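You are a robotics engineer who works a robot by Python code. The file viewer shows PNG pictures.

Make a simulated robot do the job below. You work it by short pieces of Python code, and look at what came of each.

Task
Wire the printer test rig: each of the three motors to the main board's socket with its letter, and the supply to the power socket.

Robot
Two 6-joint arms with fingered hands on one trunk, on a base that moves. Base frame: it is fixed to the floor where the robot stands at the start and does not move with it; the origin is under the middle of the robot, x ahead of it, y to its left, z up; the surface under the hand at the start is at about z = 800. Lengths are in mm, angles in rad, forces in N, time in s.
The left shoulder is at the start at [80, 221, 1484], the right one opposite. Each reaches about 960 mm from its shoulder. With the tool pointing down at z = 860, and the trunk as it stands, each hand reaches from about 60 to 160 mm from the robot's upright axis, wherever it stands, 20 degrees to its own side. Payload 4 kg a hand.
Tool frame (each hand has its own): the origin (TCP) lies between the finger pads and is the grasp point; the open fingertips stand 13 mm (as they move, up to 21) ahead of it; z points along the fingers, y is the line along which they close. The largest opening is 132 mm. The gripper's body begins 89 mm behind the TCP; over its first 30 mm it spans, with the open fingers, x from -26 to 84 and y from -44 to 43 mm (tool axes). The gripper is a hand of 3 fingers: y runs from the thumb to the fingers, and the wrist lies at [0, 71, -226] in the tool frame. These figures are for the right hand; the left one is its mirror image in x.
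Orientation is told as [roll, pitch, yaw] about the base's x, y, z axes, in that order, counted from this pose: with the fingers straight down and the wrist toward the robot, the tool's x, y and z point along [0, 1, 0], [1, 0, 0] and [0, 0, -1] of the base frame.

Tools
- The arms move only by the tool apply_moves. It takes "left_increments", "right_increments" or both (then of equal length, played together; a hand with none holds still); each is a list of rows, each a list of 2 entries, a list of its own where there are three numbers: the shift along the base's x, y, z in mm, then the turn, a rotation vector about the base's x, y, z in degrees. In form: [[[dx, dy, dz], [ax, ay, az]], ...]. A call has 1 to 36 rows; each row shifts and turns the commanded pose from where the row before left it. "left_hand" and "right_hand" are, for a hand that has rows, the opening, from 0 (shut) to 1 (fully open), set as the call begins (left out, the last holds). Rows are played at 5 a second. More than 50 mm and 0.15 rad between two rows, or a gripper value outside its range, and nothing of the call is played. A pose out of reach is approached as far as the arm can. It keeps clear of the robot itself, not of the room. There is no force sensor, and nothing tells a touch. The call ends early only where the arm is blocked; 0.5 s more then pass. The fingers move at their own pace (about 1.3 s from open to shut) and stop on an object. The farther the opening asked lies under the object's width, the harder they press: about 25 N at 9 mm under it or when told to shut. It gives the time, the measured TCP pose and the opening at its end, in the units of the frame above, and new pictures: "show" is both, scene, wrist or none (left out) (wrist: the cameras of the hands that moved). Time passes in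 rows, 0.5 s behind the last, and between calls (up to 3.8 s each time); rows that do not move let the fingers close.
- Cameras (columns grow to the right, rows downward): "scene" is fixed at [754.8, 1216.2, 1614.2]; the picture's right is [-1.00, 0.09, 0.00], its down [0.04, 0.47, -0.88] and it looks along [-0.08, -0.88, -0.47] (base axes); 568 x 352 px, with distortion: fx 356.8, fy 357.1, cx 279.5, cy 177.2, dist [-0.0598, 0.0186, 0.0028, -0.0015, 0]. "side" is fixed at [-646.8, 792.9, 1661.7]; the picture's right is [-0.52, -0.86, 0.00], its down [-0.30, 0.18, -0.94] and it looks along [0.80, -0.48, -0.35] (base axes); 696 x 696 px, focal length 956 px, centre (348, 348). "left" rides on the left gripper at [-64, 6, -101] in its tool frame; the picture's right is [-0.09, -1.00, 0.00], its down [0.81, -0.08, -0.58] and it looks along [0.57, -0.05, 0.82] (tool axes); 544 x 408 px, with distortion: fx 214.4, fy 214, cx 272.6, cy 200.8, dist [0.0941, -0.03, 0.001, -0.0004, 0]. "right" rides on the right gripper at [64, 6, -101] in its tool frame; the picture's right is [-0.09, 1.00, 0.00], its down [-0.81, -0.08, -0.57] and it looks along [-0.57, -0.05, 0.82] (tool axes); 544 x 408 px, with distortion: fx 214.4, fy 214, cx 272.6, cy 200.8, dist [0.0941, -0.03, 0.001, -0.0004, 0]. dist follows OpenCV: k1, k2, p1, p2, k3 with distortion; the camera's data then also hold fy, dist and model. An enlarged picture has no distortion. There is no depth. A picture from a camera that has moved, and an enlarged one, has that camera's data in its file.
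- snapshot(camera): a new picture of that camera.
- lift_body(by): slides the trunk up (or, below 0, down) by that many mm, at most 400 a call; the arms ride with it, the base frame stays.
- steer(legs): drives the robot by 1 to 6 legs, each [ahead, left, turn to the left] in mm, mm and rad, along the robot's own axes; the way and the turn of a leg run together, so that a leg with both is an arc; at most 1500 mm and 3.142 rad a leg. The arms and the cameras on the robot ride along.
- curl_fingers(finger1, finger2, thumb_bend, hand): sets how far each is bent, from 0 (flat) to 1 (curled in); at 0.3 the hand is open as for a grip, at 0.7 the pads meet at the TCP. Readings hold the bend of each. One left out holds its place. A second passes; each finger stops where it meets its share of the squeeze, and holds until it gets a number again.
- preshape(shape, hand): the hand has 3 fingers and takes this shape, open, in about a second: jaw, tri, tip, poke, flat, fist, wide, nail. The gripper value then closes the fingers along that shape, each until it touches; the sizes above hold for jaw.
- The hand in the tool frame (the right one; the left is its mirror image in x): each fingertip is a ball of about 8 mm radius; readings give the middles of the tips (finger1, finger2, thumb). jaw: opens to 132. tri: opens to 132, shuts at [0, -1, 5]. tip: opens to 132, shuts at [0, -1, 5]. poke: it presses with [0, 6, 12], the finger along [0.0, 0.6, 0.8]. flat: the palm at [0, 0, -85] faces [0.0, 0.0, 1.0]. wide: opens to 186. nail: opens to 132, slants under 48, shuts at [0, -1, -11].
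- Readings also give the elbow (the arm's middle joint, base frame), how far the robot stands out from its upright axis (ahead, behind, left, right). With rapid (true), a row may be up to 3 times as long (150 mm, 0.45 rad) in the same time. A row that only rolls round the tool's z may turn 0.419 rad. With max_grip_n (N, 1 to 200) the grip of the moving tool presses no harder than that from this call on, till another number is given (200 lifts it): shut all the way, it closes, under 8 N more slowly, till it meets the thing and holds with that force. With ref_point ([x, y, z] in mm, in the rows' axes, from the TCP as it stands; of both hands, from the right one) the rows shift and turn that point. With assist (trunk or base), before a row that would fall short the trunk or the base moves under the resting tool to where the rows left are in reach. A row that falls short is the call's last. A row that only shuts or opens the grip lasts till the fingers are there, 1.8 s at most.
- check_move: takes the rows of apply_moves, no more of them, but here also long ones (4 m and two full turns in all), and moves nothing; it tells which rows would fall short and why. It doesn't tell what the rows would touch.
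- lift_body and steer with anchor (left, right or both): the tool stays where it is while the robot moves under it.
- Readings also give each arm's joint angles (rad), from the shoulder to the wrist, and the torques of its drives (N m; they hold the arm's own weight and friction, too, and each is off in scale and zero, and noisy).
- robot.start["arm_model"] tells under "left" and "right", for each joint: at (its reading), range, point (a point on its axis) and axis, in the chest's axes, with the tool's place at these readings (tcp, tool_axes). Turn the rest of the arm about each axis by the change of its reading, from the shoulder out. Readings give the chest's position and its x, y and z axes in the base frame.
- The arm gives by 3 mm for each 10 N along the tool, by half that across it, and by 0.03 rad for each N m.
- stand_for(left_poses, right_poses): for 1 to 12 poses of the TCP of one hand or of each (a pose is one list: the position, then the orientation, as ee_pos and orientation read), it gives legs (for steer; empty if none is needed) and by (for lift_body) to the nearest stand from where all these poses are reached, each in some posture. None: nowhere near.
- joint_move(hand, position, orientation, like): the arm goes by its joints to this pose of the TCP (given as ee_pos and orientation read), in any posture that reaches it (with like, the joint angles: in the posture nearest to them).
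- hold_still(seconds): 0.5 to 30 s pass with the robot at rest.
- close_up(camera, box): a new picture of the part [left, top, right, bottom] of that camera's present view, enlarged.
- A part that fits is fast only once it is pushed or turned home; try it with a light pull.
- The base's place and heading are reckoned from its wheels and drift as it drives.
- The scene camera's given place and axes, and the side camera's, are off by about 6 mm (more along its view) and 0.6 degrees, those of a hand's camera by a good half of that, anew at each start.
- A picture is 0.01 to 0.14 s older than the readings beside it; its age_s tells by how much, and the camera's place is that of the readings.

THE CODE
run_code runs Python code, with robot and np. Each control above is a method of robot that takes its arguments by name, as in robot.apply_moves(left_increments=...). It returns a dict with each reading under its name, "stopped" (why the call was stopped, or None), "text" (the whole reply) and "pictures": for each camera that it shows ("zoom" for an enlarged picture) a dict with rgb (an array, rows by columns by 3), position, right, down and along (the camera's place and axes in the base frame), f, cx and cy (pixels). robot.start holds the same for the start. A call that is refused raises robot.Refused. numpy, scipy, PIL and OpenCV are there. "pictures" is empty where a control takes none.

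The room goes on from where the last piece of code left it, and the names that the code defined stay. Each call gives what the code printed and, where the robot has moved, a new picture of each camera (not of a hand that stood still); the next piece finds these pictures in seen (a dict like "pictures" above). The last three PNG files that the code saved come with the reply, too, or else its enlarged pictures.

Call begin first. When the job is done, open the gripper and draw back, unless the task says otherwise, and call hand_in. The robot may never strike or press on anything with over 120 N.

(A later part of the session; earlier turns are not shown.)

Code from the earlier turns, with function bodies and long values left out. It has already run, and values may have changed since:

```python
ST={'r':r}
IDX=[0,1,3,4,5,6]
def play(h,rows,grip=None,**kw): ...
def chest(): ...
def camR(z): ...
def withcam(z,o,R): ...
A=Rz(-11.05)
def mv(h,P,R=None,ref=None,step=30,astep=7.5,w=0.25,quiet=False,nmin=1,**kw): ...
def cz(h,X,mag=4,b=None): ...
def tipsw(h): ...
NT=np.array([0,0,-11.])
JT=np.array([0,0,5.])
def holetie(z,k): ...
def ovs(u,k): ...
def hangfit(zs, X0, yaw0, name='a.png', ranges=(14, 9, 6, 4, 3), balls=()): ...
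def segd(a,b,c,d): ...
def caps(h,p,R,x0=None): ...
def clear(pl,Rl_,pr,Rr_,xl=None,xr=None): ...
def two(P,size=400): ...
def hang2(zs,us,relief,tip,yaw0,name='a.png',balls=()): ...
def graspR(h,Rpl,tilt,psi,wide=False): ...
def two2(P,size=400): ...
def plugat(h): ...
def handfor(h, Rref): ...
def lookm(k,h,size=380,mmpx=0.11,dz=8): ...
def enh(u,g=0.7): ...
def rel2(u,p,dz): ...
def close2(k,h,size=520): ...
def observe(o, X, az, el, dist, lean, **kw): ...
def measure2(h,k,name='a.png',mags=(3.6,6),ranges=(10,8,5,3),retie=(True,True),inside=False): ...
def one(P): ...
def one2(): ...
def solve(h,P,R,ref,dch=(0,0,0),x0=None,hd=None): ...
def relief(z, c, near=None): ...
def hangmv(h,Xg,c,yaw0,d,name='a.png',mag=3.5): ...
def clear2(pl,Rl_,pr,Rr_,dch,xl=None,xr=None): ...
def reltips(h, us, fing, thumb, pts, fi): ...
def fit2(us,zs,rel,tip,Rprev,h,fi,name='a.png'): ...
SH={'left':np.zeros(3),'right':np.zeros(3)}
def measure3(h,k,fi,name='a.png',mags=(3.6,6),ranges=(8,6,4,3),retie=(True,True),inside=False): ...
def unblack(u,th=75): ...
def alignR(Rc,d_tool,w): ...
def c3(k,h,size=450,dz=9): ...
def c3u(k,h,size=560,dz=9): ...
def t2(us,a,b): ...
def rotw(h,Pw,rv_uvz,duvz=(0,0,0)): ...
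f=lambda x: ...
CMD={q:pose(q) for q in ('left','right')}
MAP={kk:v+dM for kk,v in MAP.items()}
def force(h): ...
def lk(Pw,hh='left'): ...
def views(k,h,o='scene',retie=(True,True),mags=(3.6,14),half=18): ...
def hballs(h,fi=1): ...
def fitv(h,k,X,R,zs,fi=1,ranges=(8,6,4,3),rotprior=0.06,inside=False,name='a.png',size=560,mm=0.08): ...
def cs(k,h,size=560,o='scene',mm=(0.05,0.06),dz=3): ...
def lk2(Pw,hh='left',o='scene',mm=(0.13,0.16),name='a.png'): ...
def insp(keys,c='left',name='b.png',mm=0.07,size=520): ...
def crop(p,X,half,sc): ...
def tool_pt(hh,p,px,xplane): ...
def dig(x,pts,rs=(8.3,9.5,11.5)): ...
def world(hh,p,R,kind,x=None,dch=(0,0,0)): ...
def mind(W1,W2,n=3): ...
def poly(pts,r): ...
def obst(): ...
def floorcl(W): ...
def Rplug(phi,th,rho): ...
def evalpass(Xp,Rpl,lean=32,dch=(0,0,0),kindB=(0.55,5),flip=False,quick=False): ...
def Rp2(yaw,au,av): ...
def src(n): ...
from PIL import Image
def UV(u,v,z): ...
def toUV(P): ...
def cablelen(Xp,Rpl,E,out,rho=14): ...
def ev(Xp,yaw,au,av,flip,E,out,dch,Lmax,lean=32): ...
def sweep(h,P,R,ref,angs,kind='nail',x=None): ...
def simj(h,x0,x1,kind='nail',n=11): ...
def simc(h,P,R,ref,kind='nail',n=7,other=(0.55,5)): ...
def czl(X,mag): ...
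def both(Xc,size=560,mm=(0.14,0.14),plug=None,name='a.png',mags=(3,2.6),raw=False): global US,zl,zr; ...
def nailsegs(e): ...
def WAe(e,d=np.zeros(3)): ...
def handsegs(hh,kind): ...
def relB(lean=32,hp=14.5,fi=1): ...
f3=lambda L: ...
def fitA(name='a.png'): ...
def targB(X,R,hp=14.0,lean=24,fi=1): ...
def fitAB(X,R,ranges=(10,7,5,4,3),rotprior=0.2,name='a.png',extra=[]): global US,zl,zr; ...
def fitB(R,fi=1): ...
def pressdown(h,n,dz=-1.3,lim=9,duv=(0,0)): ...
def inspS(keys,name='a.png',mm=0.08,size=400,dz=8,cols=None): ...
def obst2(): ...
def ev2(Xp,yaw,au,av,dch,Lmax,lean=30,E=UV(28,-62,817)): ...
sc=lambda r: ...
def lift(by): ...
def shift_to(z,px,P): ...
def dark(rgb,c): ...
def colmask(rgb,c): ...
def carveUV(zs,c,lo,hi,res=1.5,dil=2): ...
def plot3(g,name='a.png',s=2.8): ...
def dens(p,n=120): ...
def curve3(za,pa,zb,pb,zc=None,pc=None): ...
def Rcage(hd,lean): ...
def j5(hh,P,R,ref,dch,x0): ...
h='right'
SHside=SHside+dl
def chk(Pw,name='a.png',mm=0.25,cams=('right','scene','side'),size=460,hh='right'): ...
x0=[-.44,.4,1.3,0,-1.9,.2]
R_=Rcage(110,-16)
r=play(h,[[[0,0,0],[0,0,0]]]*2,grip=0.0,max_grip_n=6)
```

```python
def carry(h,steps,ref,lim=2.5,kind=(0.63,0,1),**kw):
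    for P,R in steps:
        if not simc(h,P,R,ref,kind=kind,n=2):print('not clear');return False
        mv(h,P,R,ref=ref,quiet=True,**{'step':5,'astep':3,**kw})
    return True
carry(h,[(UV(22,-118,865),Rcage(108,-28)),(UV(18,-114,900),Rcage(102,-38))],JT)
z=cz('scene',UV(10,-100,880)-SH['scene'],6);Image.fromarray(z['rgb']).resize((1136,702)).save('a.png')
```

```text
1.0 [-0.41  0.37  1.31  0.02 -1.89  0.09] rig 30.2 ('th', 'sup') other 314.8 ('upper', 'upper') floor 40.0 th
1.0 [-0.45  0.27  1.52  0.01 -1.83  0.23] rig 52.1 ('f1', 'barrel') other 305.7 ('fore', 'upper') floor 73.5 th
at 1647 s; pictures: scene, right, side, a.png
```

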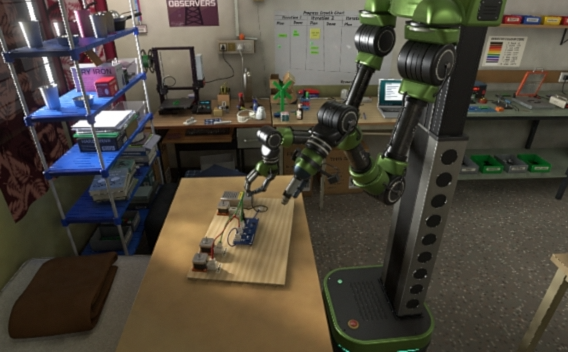

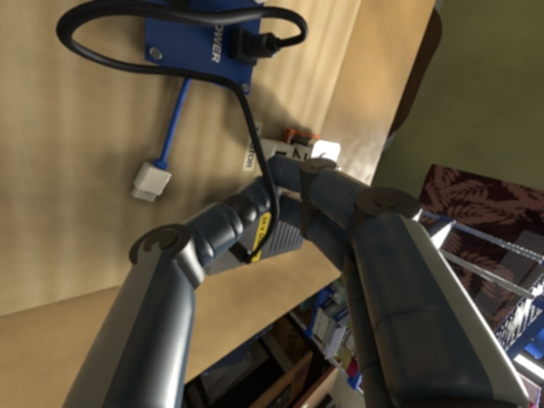

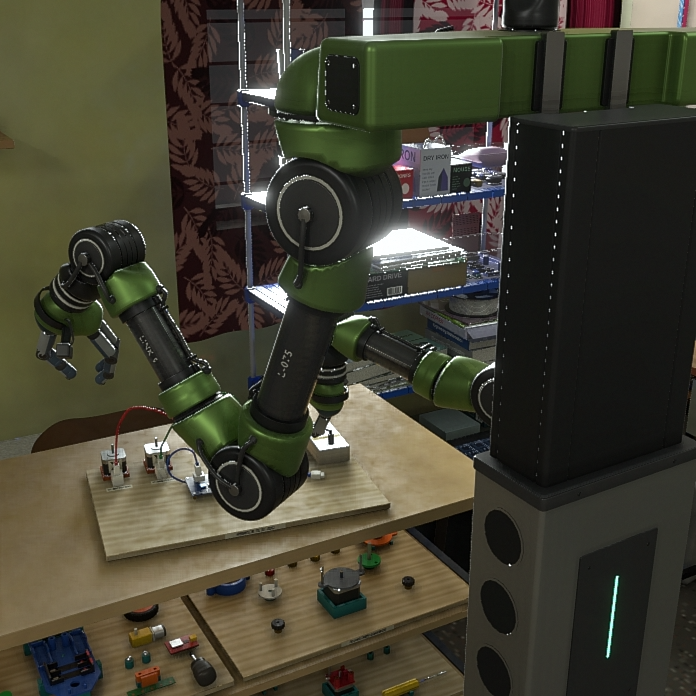

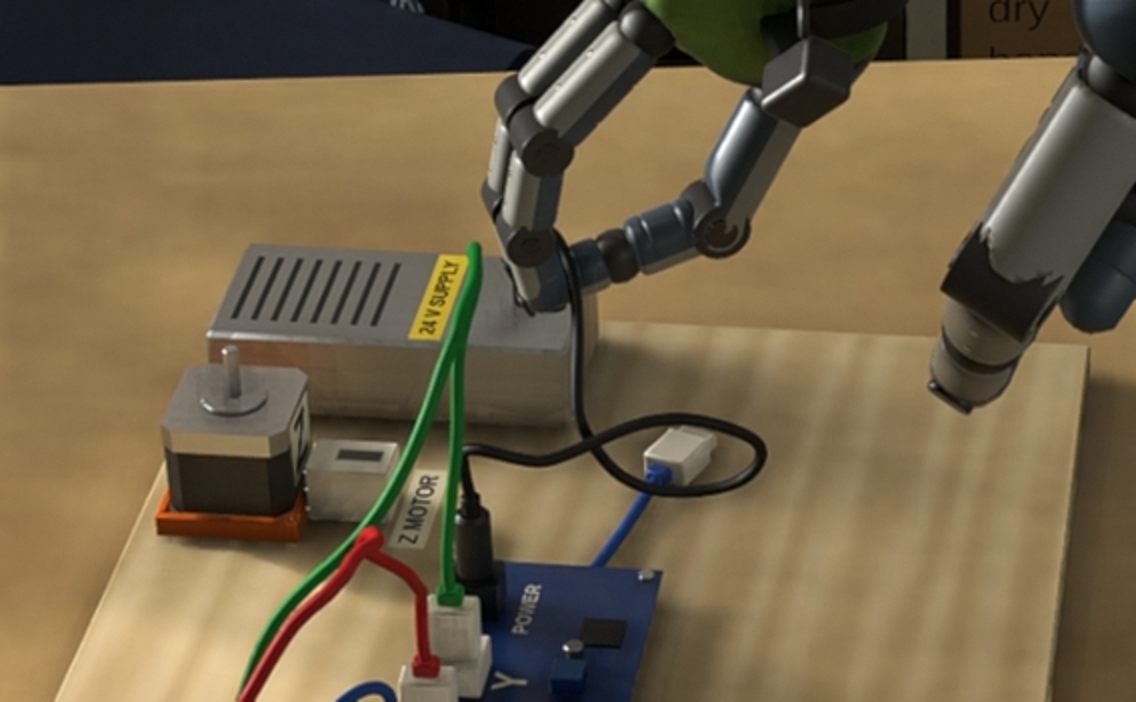

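```python
def fo(h):
    # force now, against a short unloaded reference is not available: report torques
    return np.array(ST['r'][h+'_joint torques'])[IDX]
carry(h,[(UV(20,-108,935),Rcage(95,-45))],JT)
z=cz('scene',UV(10,-100,900)-SH['scene'],6);Image.fromarray(z['rgb']).resize((1136,702)).save('a.png')
z=cz('right',MAP['sup']+[0,0,20],3);Image.fromarray(z['rgb']).save('b.png');print(ST['r']['right_fingertips'])
```

```text
1.0 [-0.5   0.24  1.64 -0.04 -1.8   0.39] rig 66.6 ('f1', 'green') other 290.1 ('fore', 'upper') floor 105.8 th
[[12.3, 4.7, 5.7], [-12.9, 4.0, 5.0], [0.0, -4.1, 3.3]]
at 1649 s; pictures: scene, right, side, a.png, b.png
```

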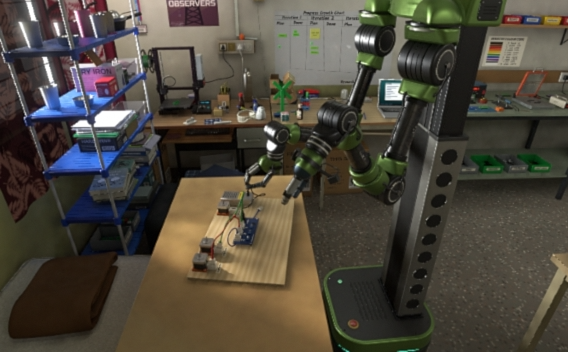

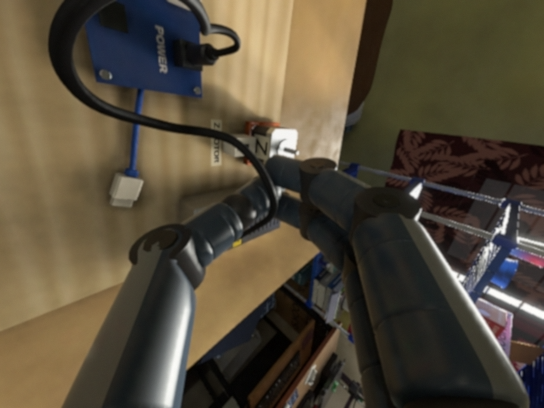

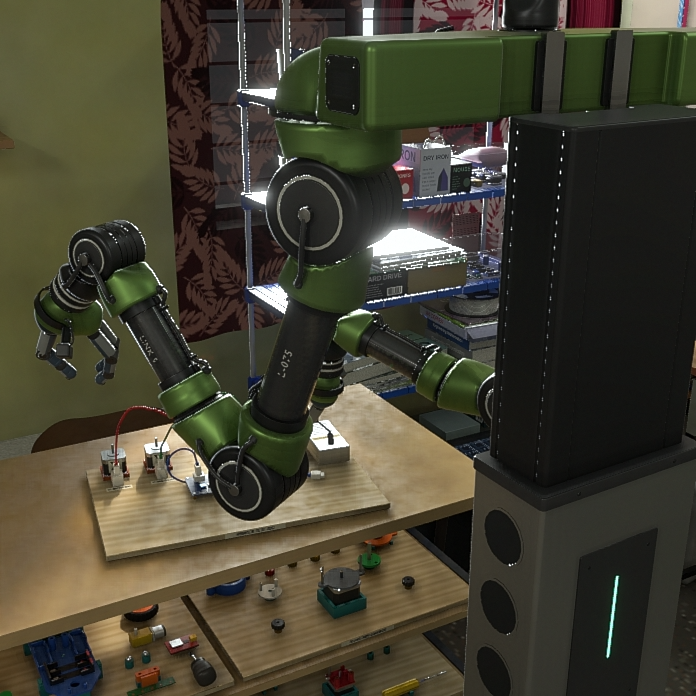

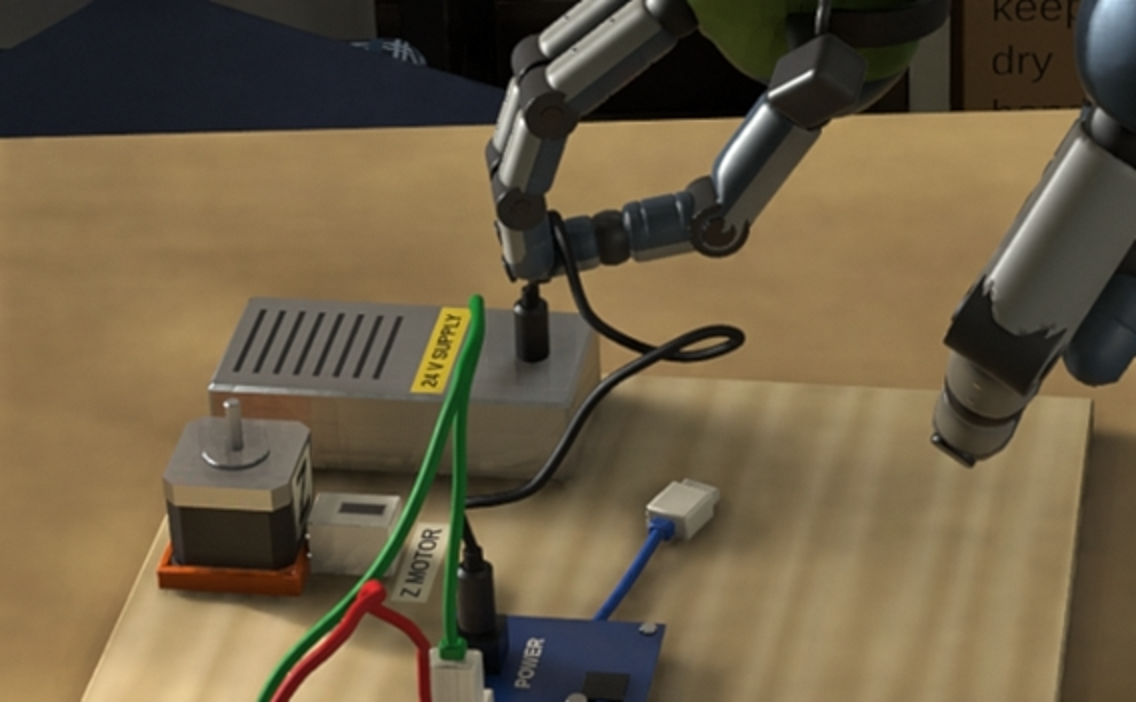

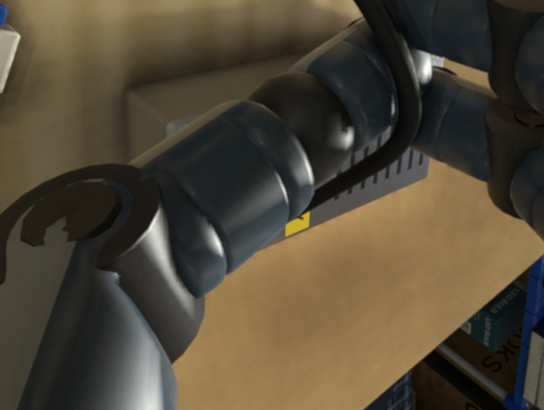

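```python
carry(h,[(UV(38,-106,972),Rcage(85,-52)),(UV(85,-110,968),Rcage(80,-52))],JT)
z=cz('scene',UV(50,-100,900)-SH['scene'],6);Image.fromarray(z['rgb']).resize((1136,702)).save('a.png')
z=cz('side',UV(50,-100,900)-SHside,5);Image.fromarray(z['rgb']).save('b.png')
```

```text
1.0 [-0.54  0.26  1.67 -0.12 -1.76  0.59] rig 80.4 ('f1', 'green') other 275.3 ('fore', 'upper') floor 139.2 th
1.0 [-0.49  0.36  1.51 -0.13 -1.71  0.63] rig 56.5 ('cam', 'green') other 290.7 ('fore', 'upper') floor 135.2 th
at 1657 s; pictures: scene, right, side, a.png, b.png
```

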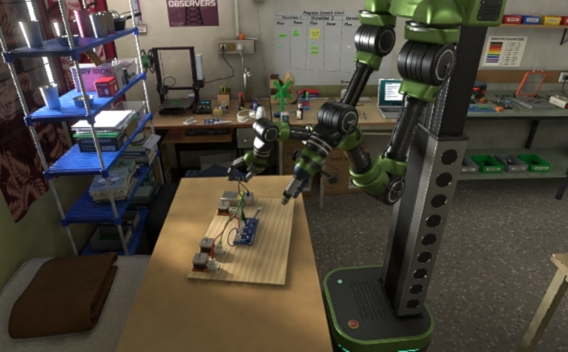

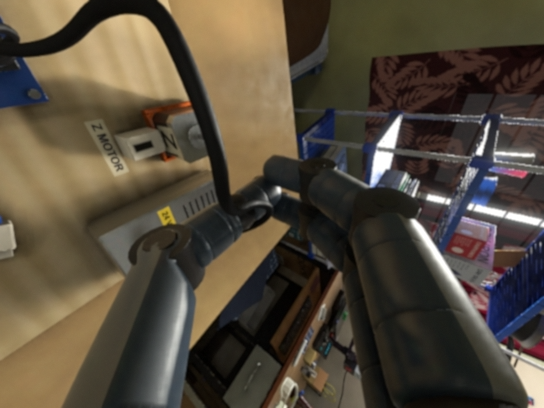

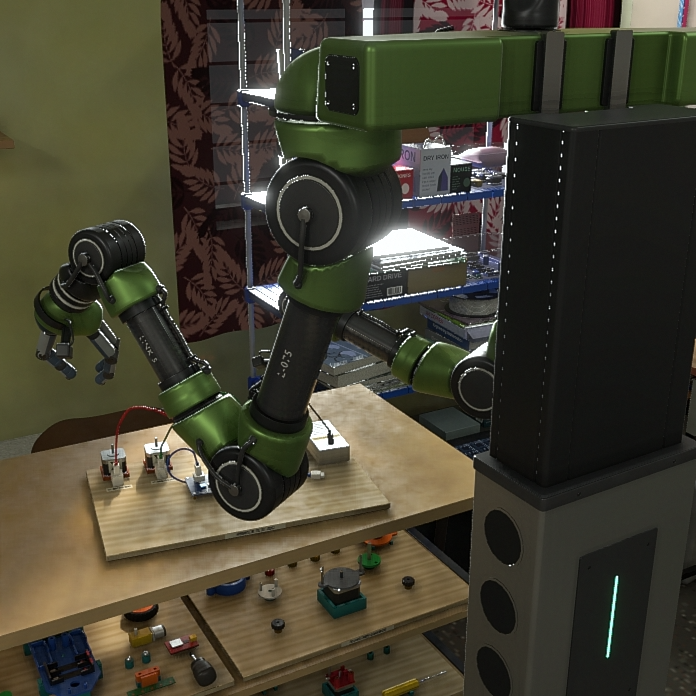

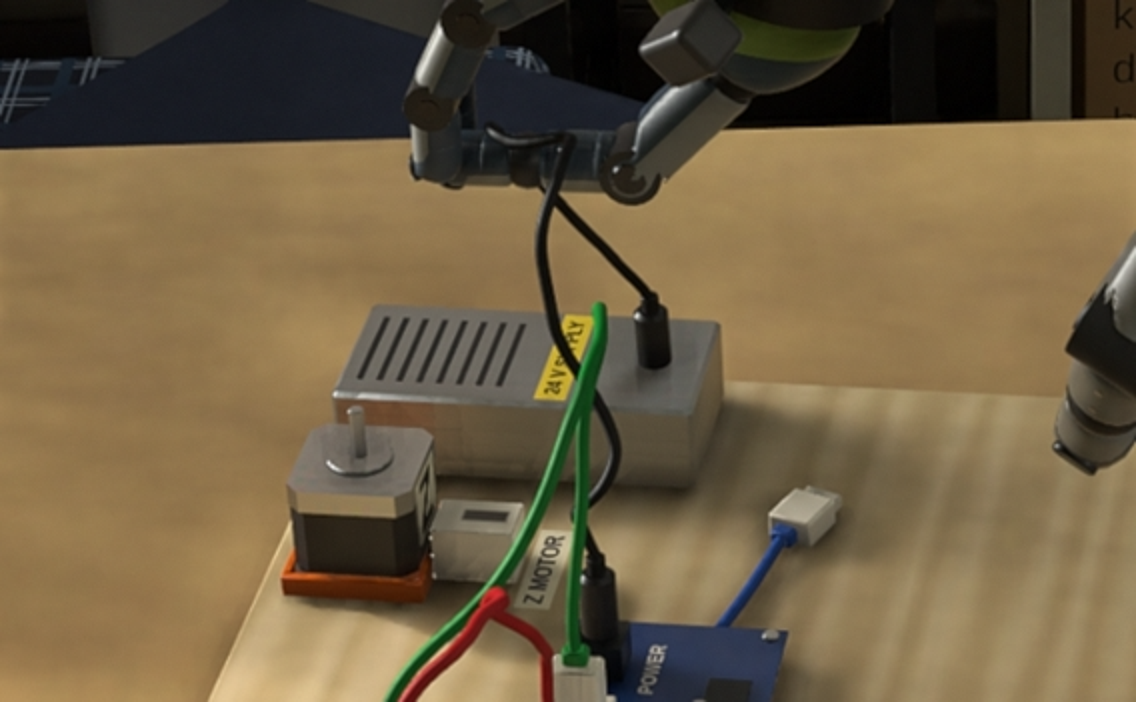

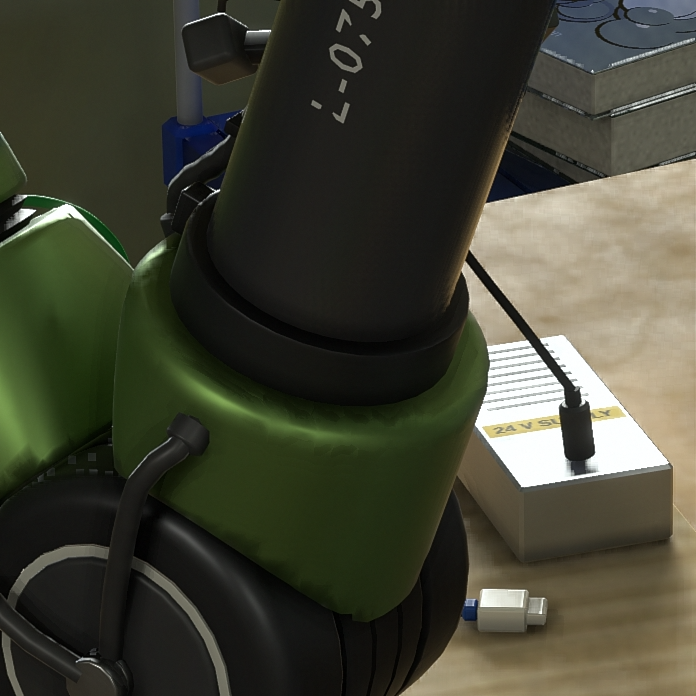

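```python
carry(h,[(UV(112,-120,950),Rcage(80,-42)),(UV(138,-126,922),Rcage(80,-32))],JT)
z=cz('scene',UV(70,-100,890)-SH['scene'],6);Image.fromarray(z['rgb']).resize((1136,702)).save('a.png')
```

```text
1.0 [-0.41  0.49  1.32 -0.02 -1.78  0.57] rig 63.5 ('cam', 'green') other 305.9 ('upper', 'upper') floor 122.4 th
1.0 [-0.34  0.66  0.99  0.07 -1.78  0.52] rig 44.0 ('th', 'mZ') other 311.1 ('upper', 'upper') floor 96.4 th
at 1662 s; pictures: scene, right, side, a.png
```

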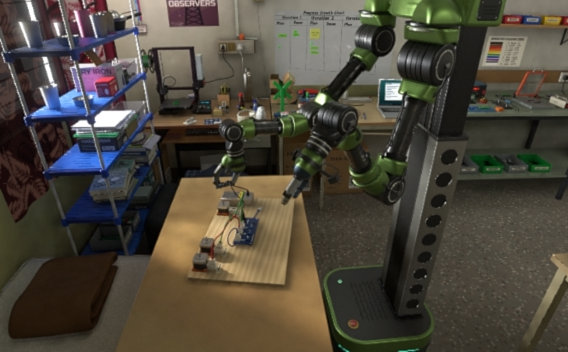

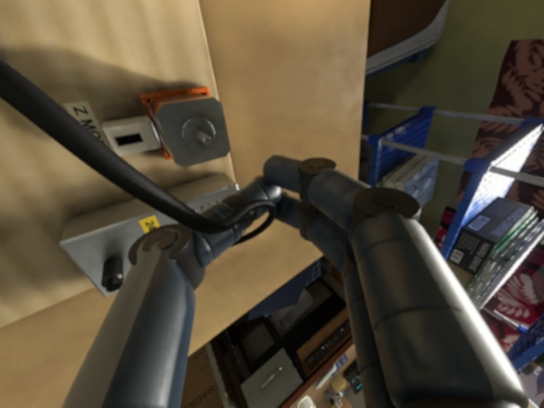

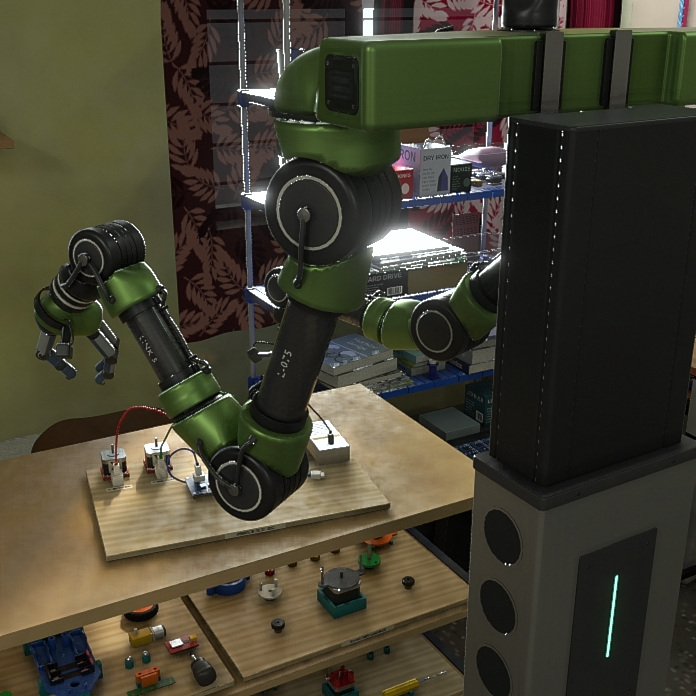

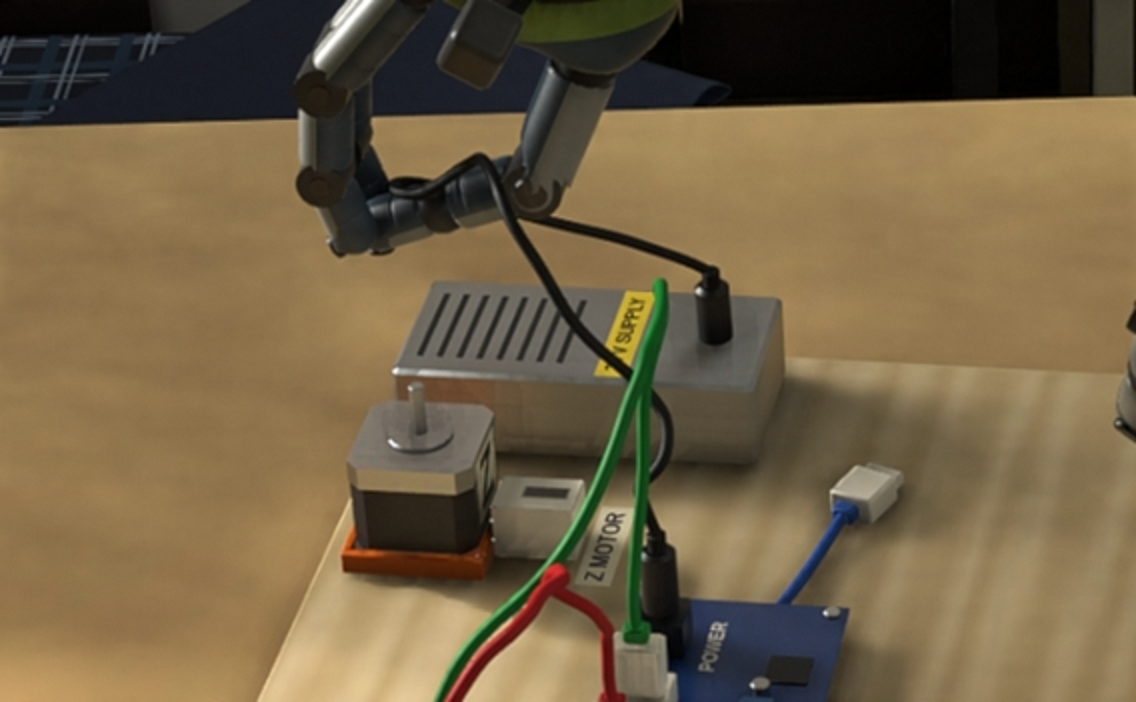

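```python
carry(h,[(UV(158,-132,900),Rcage(80,-26))],JT)
r=play(h,[[[0,0,0],[0,0,0]]]*6,grip=0.7,max_grip_n=200)
z=cz('scene',UV(90,-100,890)-SH['scene'],6);Image.fromarray(z['rgb']).resize((1136,702)).save('a.png')
```

```text
1.0 [-0.3   0.84  0.61  0.11 -1.68  0.47] rig 30.7 ('th', 'mZ') other 312.6 ('upper', 'upper') floor 75.3 th
at 1667 s; pictures: scene, right, side, a.png
```

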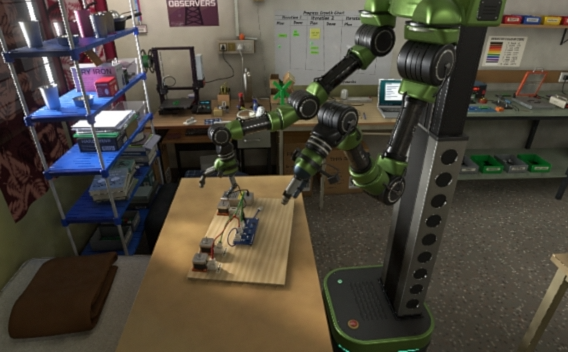

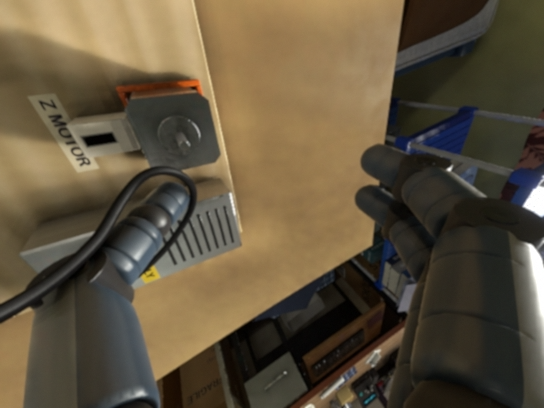

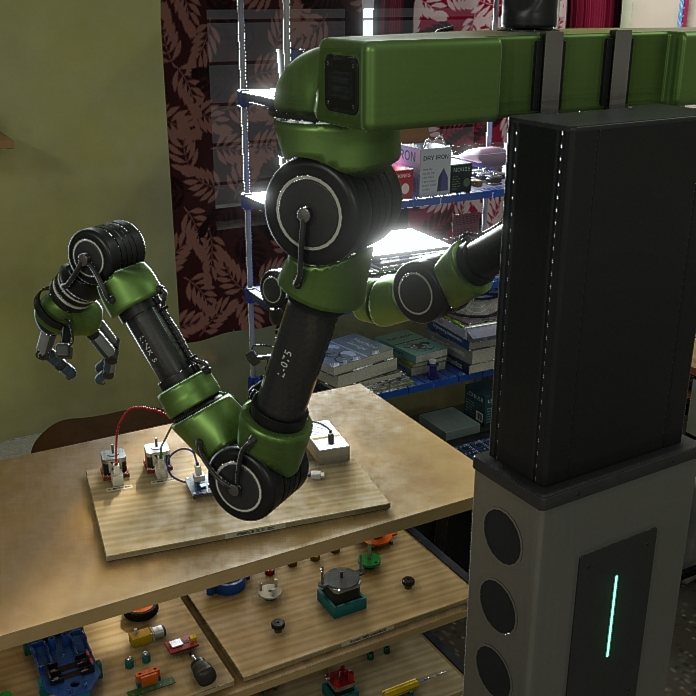

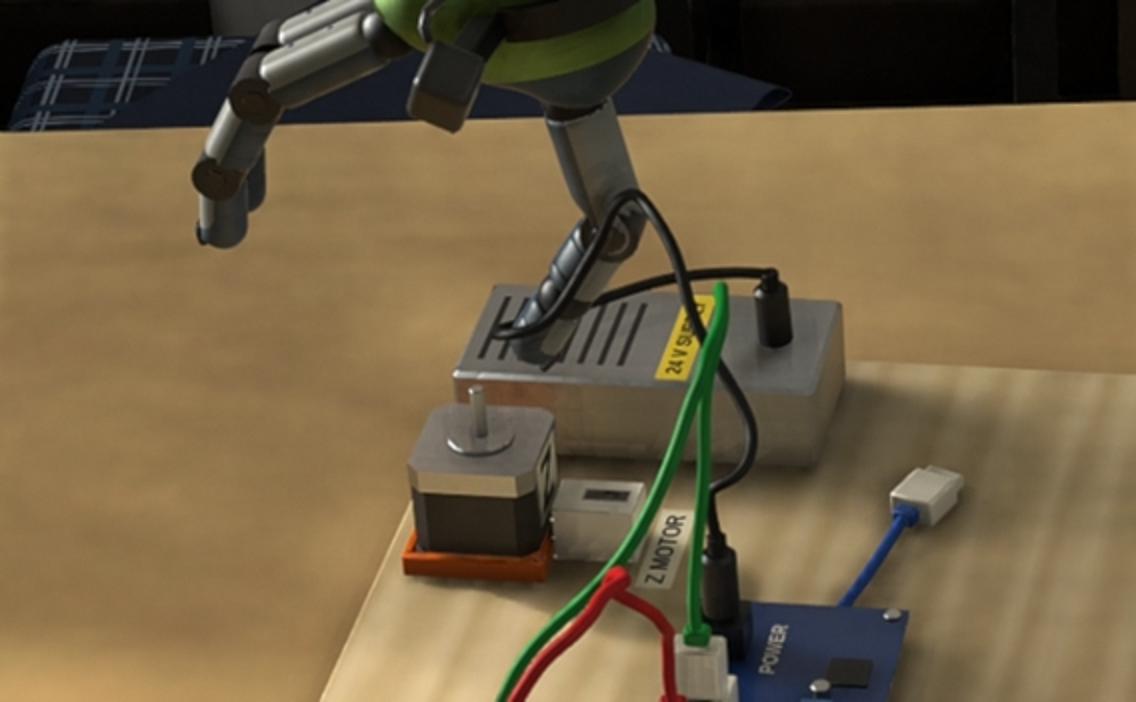

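```python
p,Rc=CMD[h];r=play(h,[[[0,0,0],[0,0,0]]]*3,grip=1.0)
mv(h,p+A@[-8,-10,25],Rc,ref=np.zeros(3),step=5)
mv(h,p+A@[-25,-25,90],Rcage(80,-36),ref=np.zeros(3),step=8)
mv('left',[640,600,1100],ref=JT) if simc('left',[640,600,1100],CMD['left'][1],JT,n=3,other='nail') else None
z1=cz('scene',UV(70,-100,890)-SH['scene'],6);z1=withcam(z1,z1['position']+SH['scene'],camR(z1));Image.fromarray(z1['rgb']).resize((1136,702)).save('a.png')
z2=cz('side',UV(70,-100,890)-SHside,6);z2=withcam(z2,z2['position']+SHside,camR(z2));Image.fromarray(z2['rgb']).save('b.png')
```

```text
right pinch [883.19 -10.81 925.29] read-cmd [-0.43  0.34  0.23] q [-0.288, 0.747, 0.0, 0.871, 0.108, -1.838, 0.471]
right pinch [864.27 -22.56 990.96] read-cmd [-0.54 -0.54  1.13] q [-0.305, 0.562, 0.0, 1.356, 0.04, -1.976, 0.483]
0.5 [ 0.73  0.26  2.19  0.11 -1.65 -2.61] rig 278.6 ('f2', 'red') other 318.1 ('upper', 'upper') floor 316.1 f1
1.0 [ 0.89  0.34  2.01  0.22 -1.57 -2.73] rig 332.9 ('f2', 'red') other 318.1 ('upper', 'upper') floor 301.1 f1
left pinch [ 644.62  597.67 1102.77] read-cmd [ 0.14  1.33 -0.23] q [0.892, 0.333, 0.0, 2.025, 0.22, -1.576, -2.723]
at 1674 s; pictures: scene, right, left, side, a.png, b.png
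```

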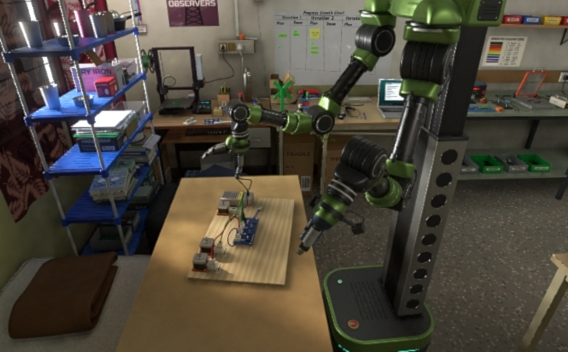

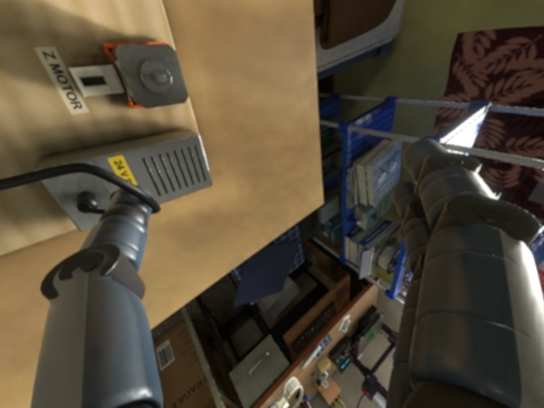

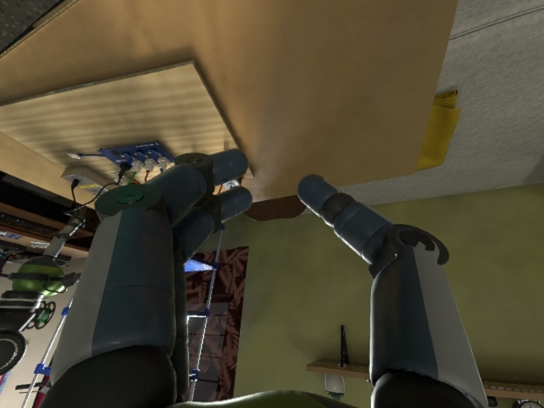

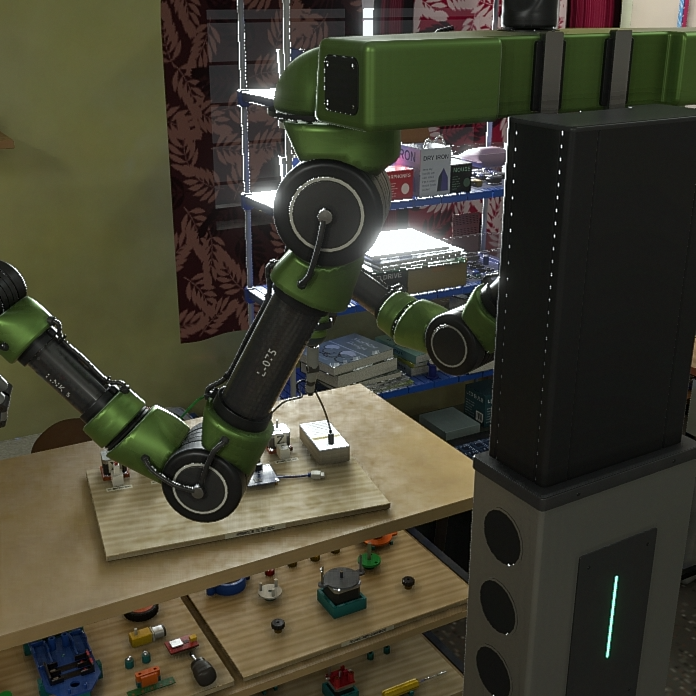

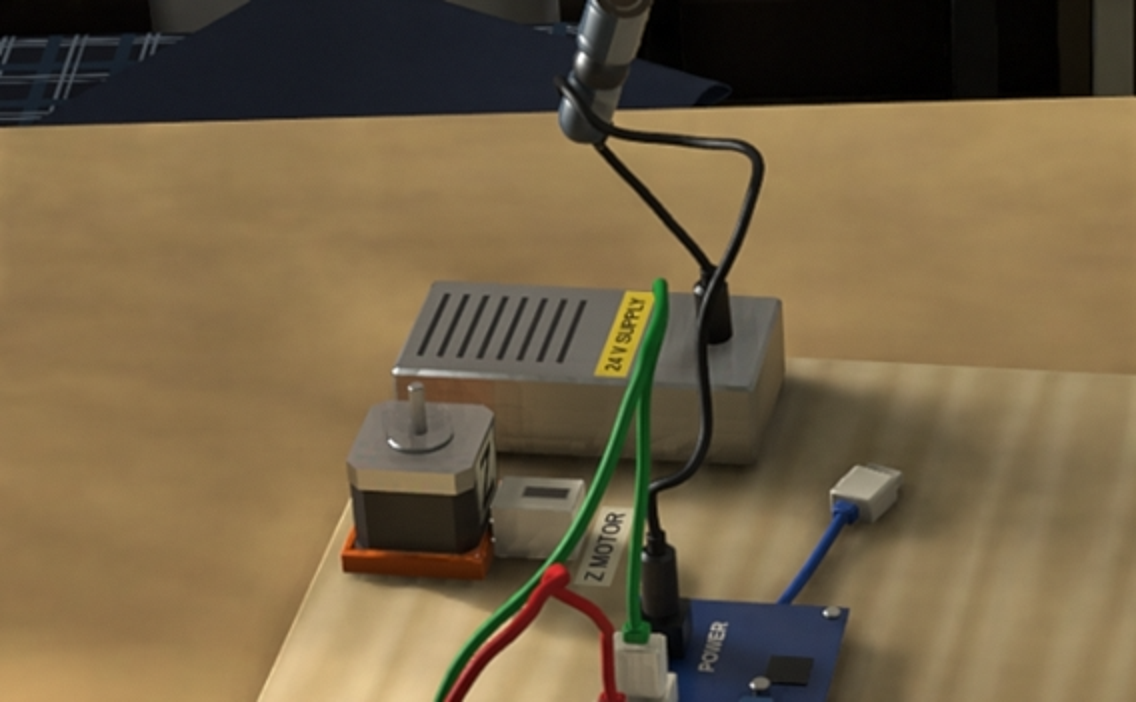

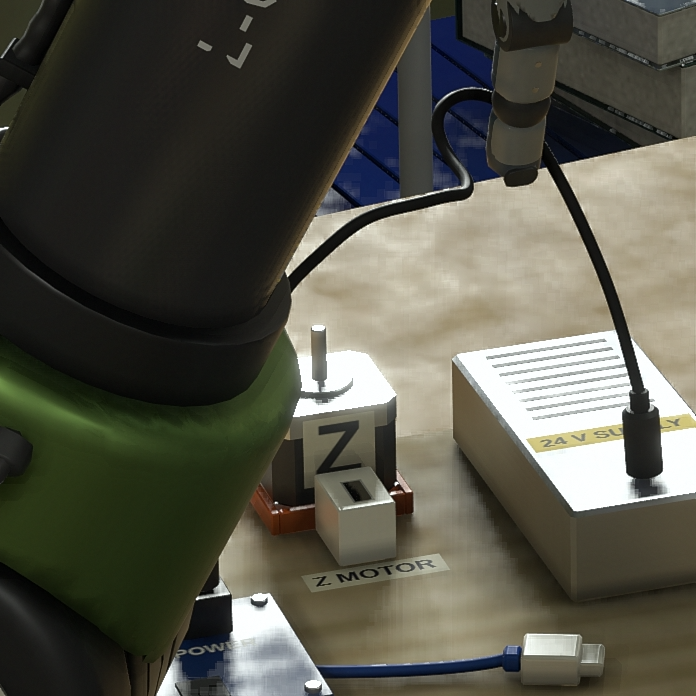

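```python
p,Rc=CMD[h];print([toUV(t).round() for t in tipsw(h)])
mv(h,p+A@[-25,-5,22],Rcage(80,-42),ref=np.zeros(3),step=4)
z1=cz('scene',UV(70,-100,910)-SH['scene'],6);z1=withcam(z1,z1['position']+SH['scene'],camR(z1));Image.fromarray(z1['rgb']).resize((1136,702)).save('a.png')
z2=cz('side',UV(70,-100,910)-SHside,6);z2=withcam(z2,z2['position']+SHside,camR(z2));Image.fromarray(z2['rgb']).save('b.png')
```

```text
[array([ 192., -144., 1034.]), array([ 194., -168., 1034.]), array([  73., -158.,  947.])]
right pinch [ 839.27  -22.7  1013.17] read-cmd [ 0.49 -0.04 -0.35] q [-0.342, 0.454, 0.0, 1.574, -0.019, -1.995, 0.494]
at 1677 s; pictures: scene, right, side, a.png, b.png
```

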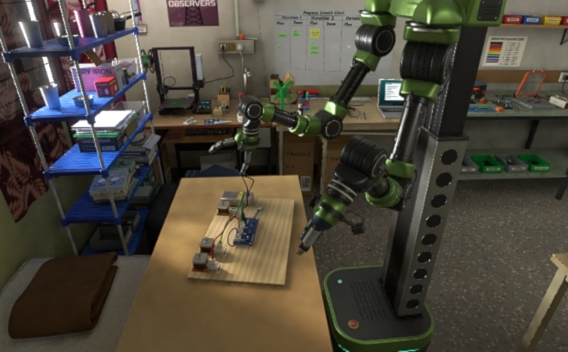

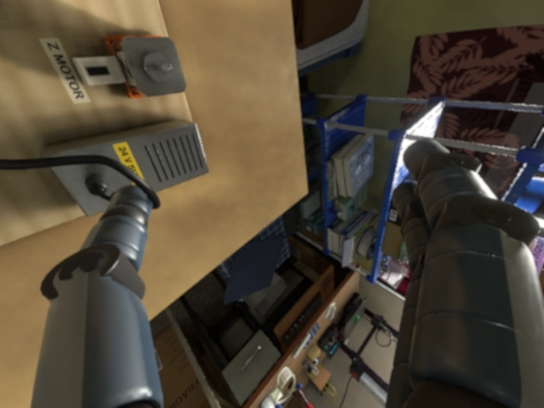

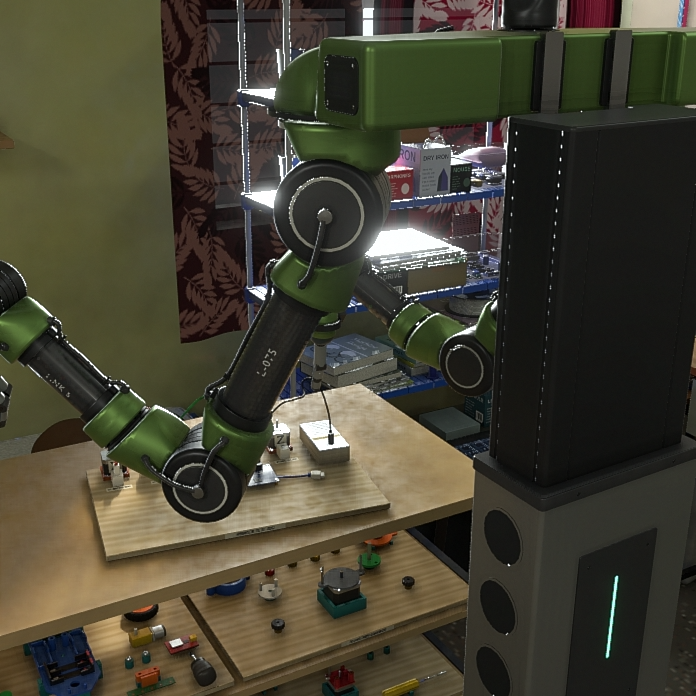

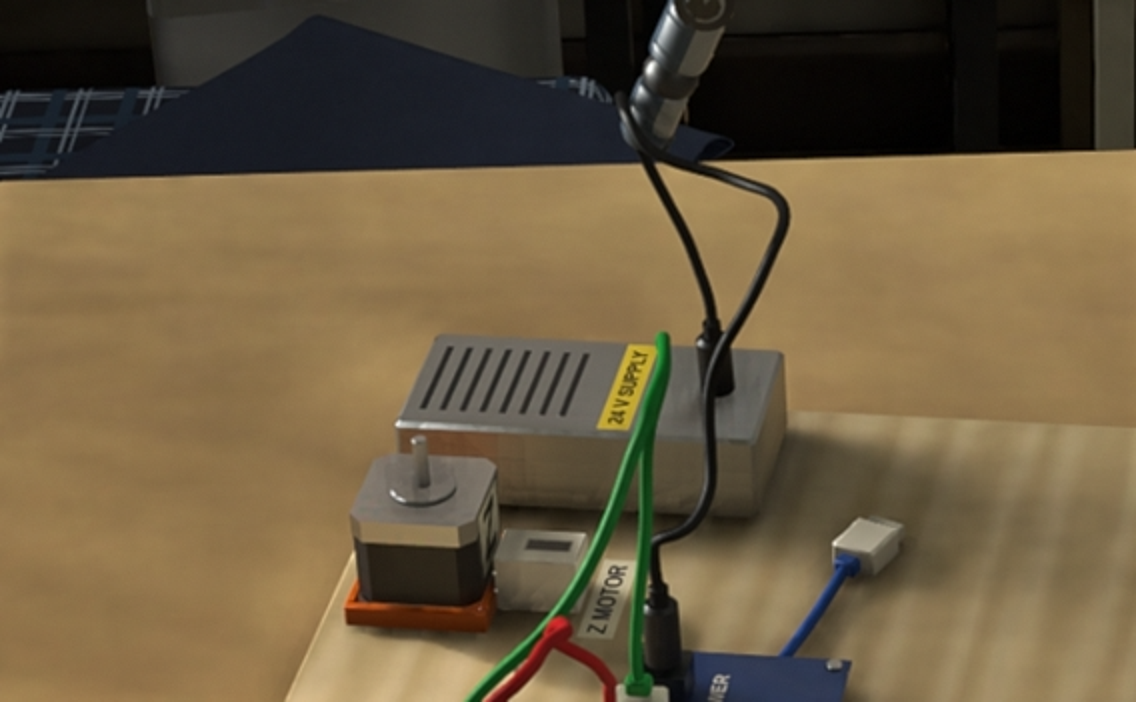

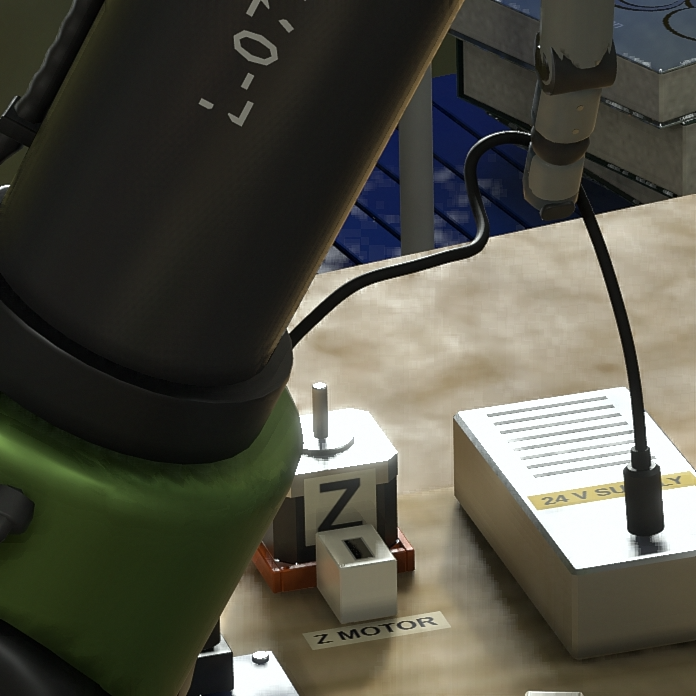

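```python
p,Rc=CMD[h]
mv(h,p+A@[-30,0,42],Rcage(80,-56),ref=np.zeros(3),step=4);print([toUV(t).round() for t in tipsw(h)])
ST['r']=robot.hold_still(seconds=2)
z1=cz('scene',UV(40,-100,910)-SH['scene'],6);z1=withcam(z1,z1['position']+SH['scene'],camR(z1));Image.fromarray(z1['rgb']).resize((1136,702)).save('a.png')
z2=cz('side',UV(40,-100,910)-SHside,6);z2=withcam(z2,z2['position']+SHside,camR(z2));Image.fromarray(z2['rgb']).save('b.png')
```

```text
right pinch [ 810.2   -17.33 1055.77] read-cmd [-1.5  -1.25 -1.06] q [-0.424, 0.302, 0.0, 1.847, -0.157, -1.908, 0.517]
[array([ 120., -150., 1117.]), array([ 121., -174., 1117.]), array([  37., -163.,  993.])]
at 1682 s; pictures: scene, right, side, a.png, b.png
```

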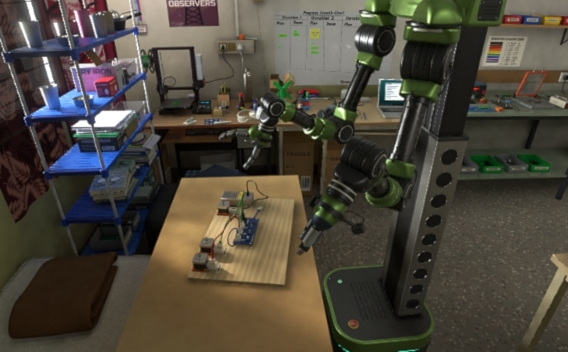

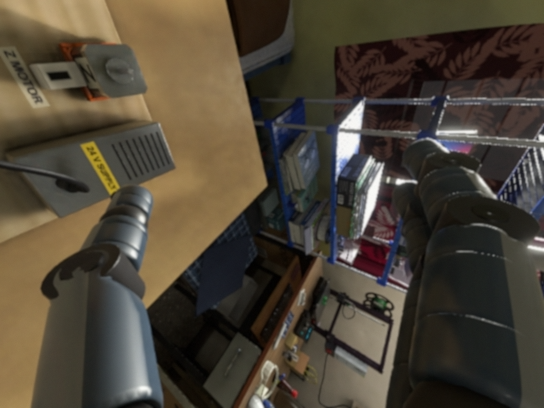

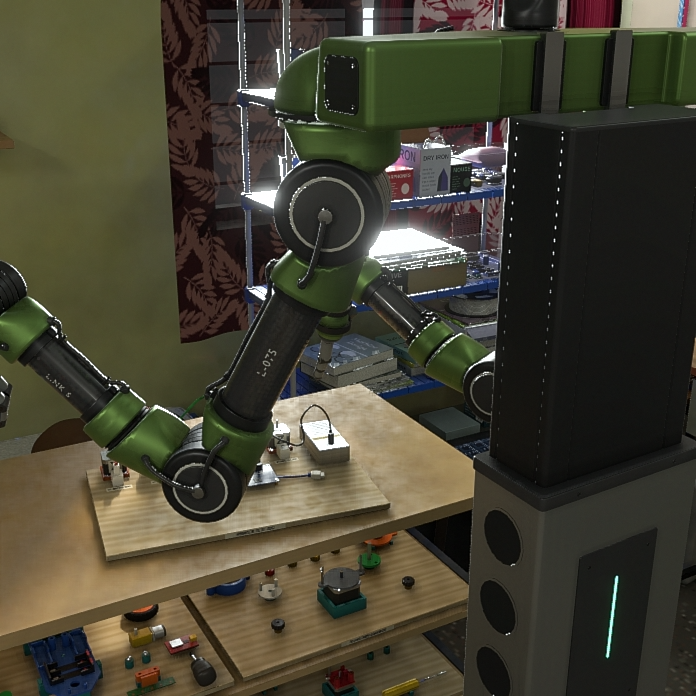

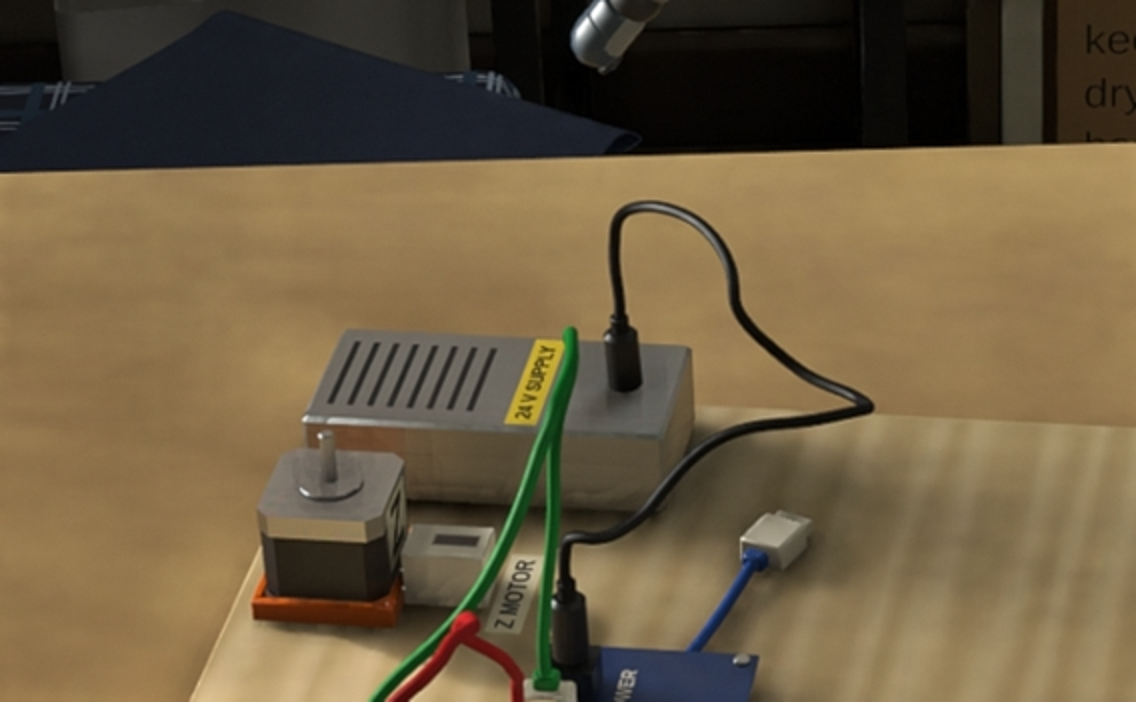

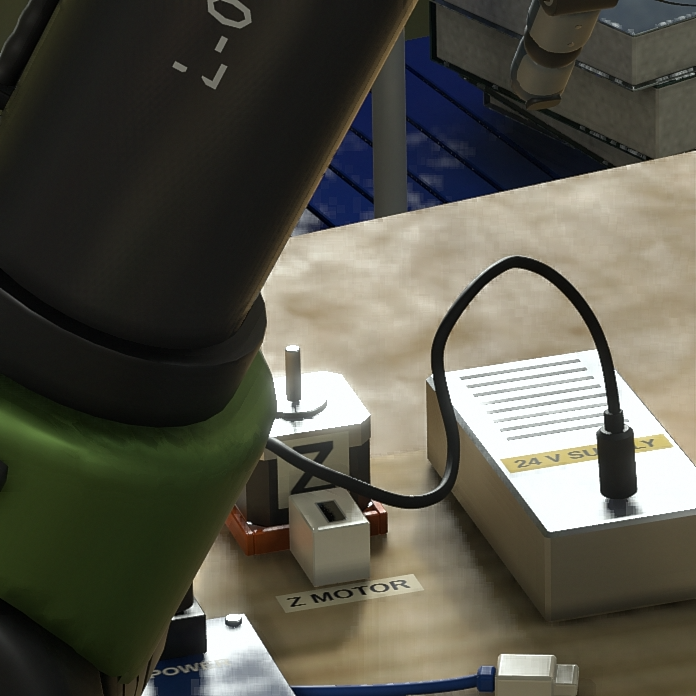

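```python
mv('left',[660,480,1130],ref=JT,quiet=True)
z2=cz('side',UV(20,-100,900)-SHside,6);z2=withcam(z2,z2['position']+SHside,camR(z2));Image.fromarray(z2['rgb']).save('b.png')
R_=Rcage(80,-45)
if simc(h,UV(-70,-120,990),R_,JT,kind=(0.3,50,1),n=4): mv(h,UV(-70,-120,990),R_,ref=JT,step=20,grip=0.3)
zr=cz('right',UV(0,-100,900),1.2);Image.fromarray(zr['rgb']).resize((1088,820)).save('a.png')
```

```text
0.33 [-0.5   0.25  1.88 -0.14 -1.95  0.61] rig 99.9 ('th', 'supbarrel') other 296.0 ('fore', 'upper') floor 165.8 th
0.67 [-0.59  0.19  1.92 -0.11 -1.99  0.7 ] rig 122.1 ('th', 'supbarrel') other 269.2 ('fore', 'upper') floor 146.4 th
1.0 None
at 1683 s; pictures: scene, left, side, b.png, a.png
```

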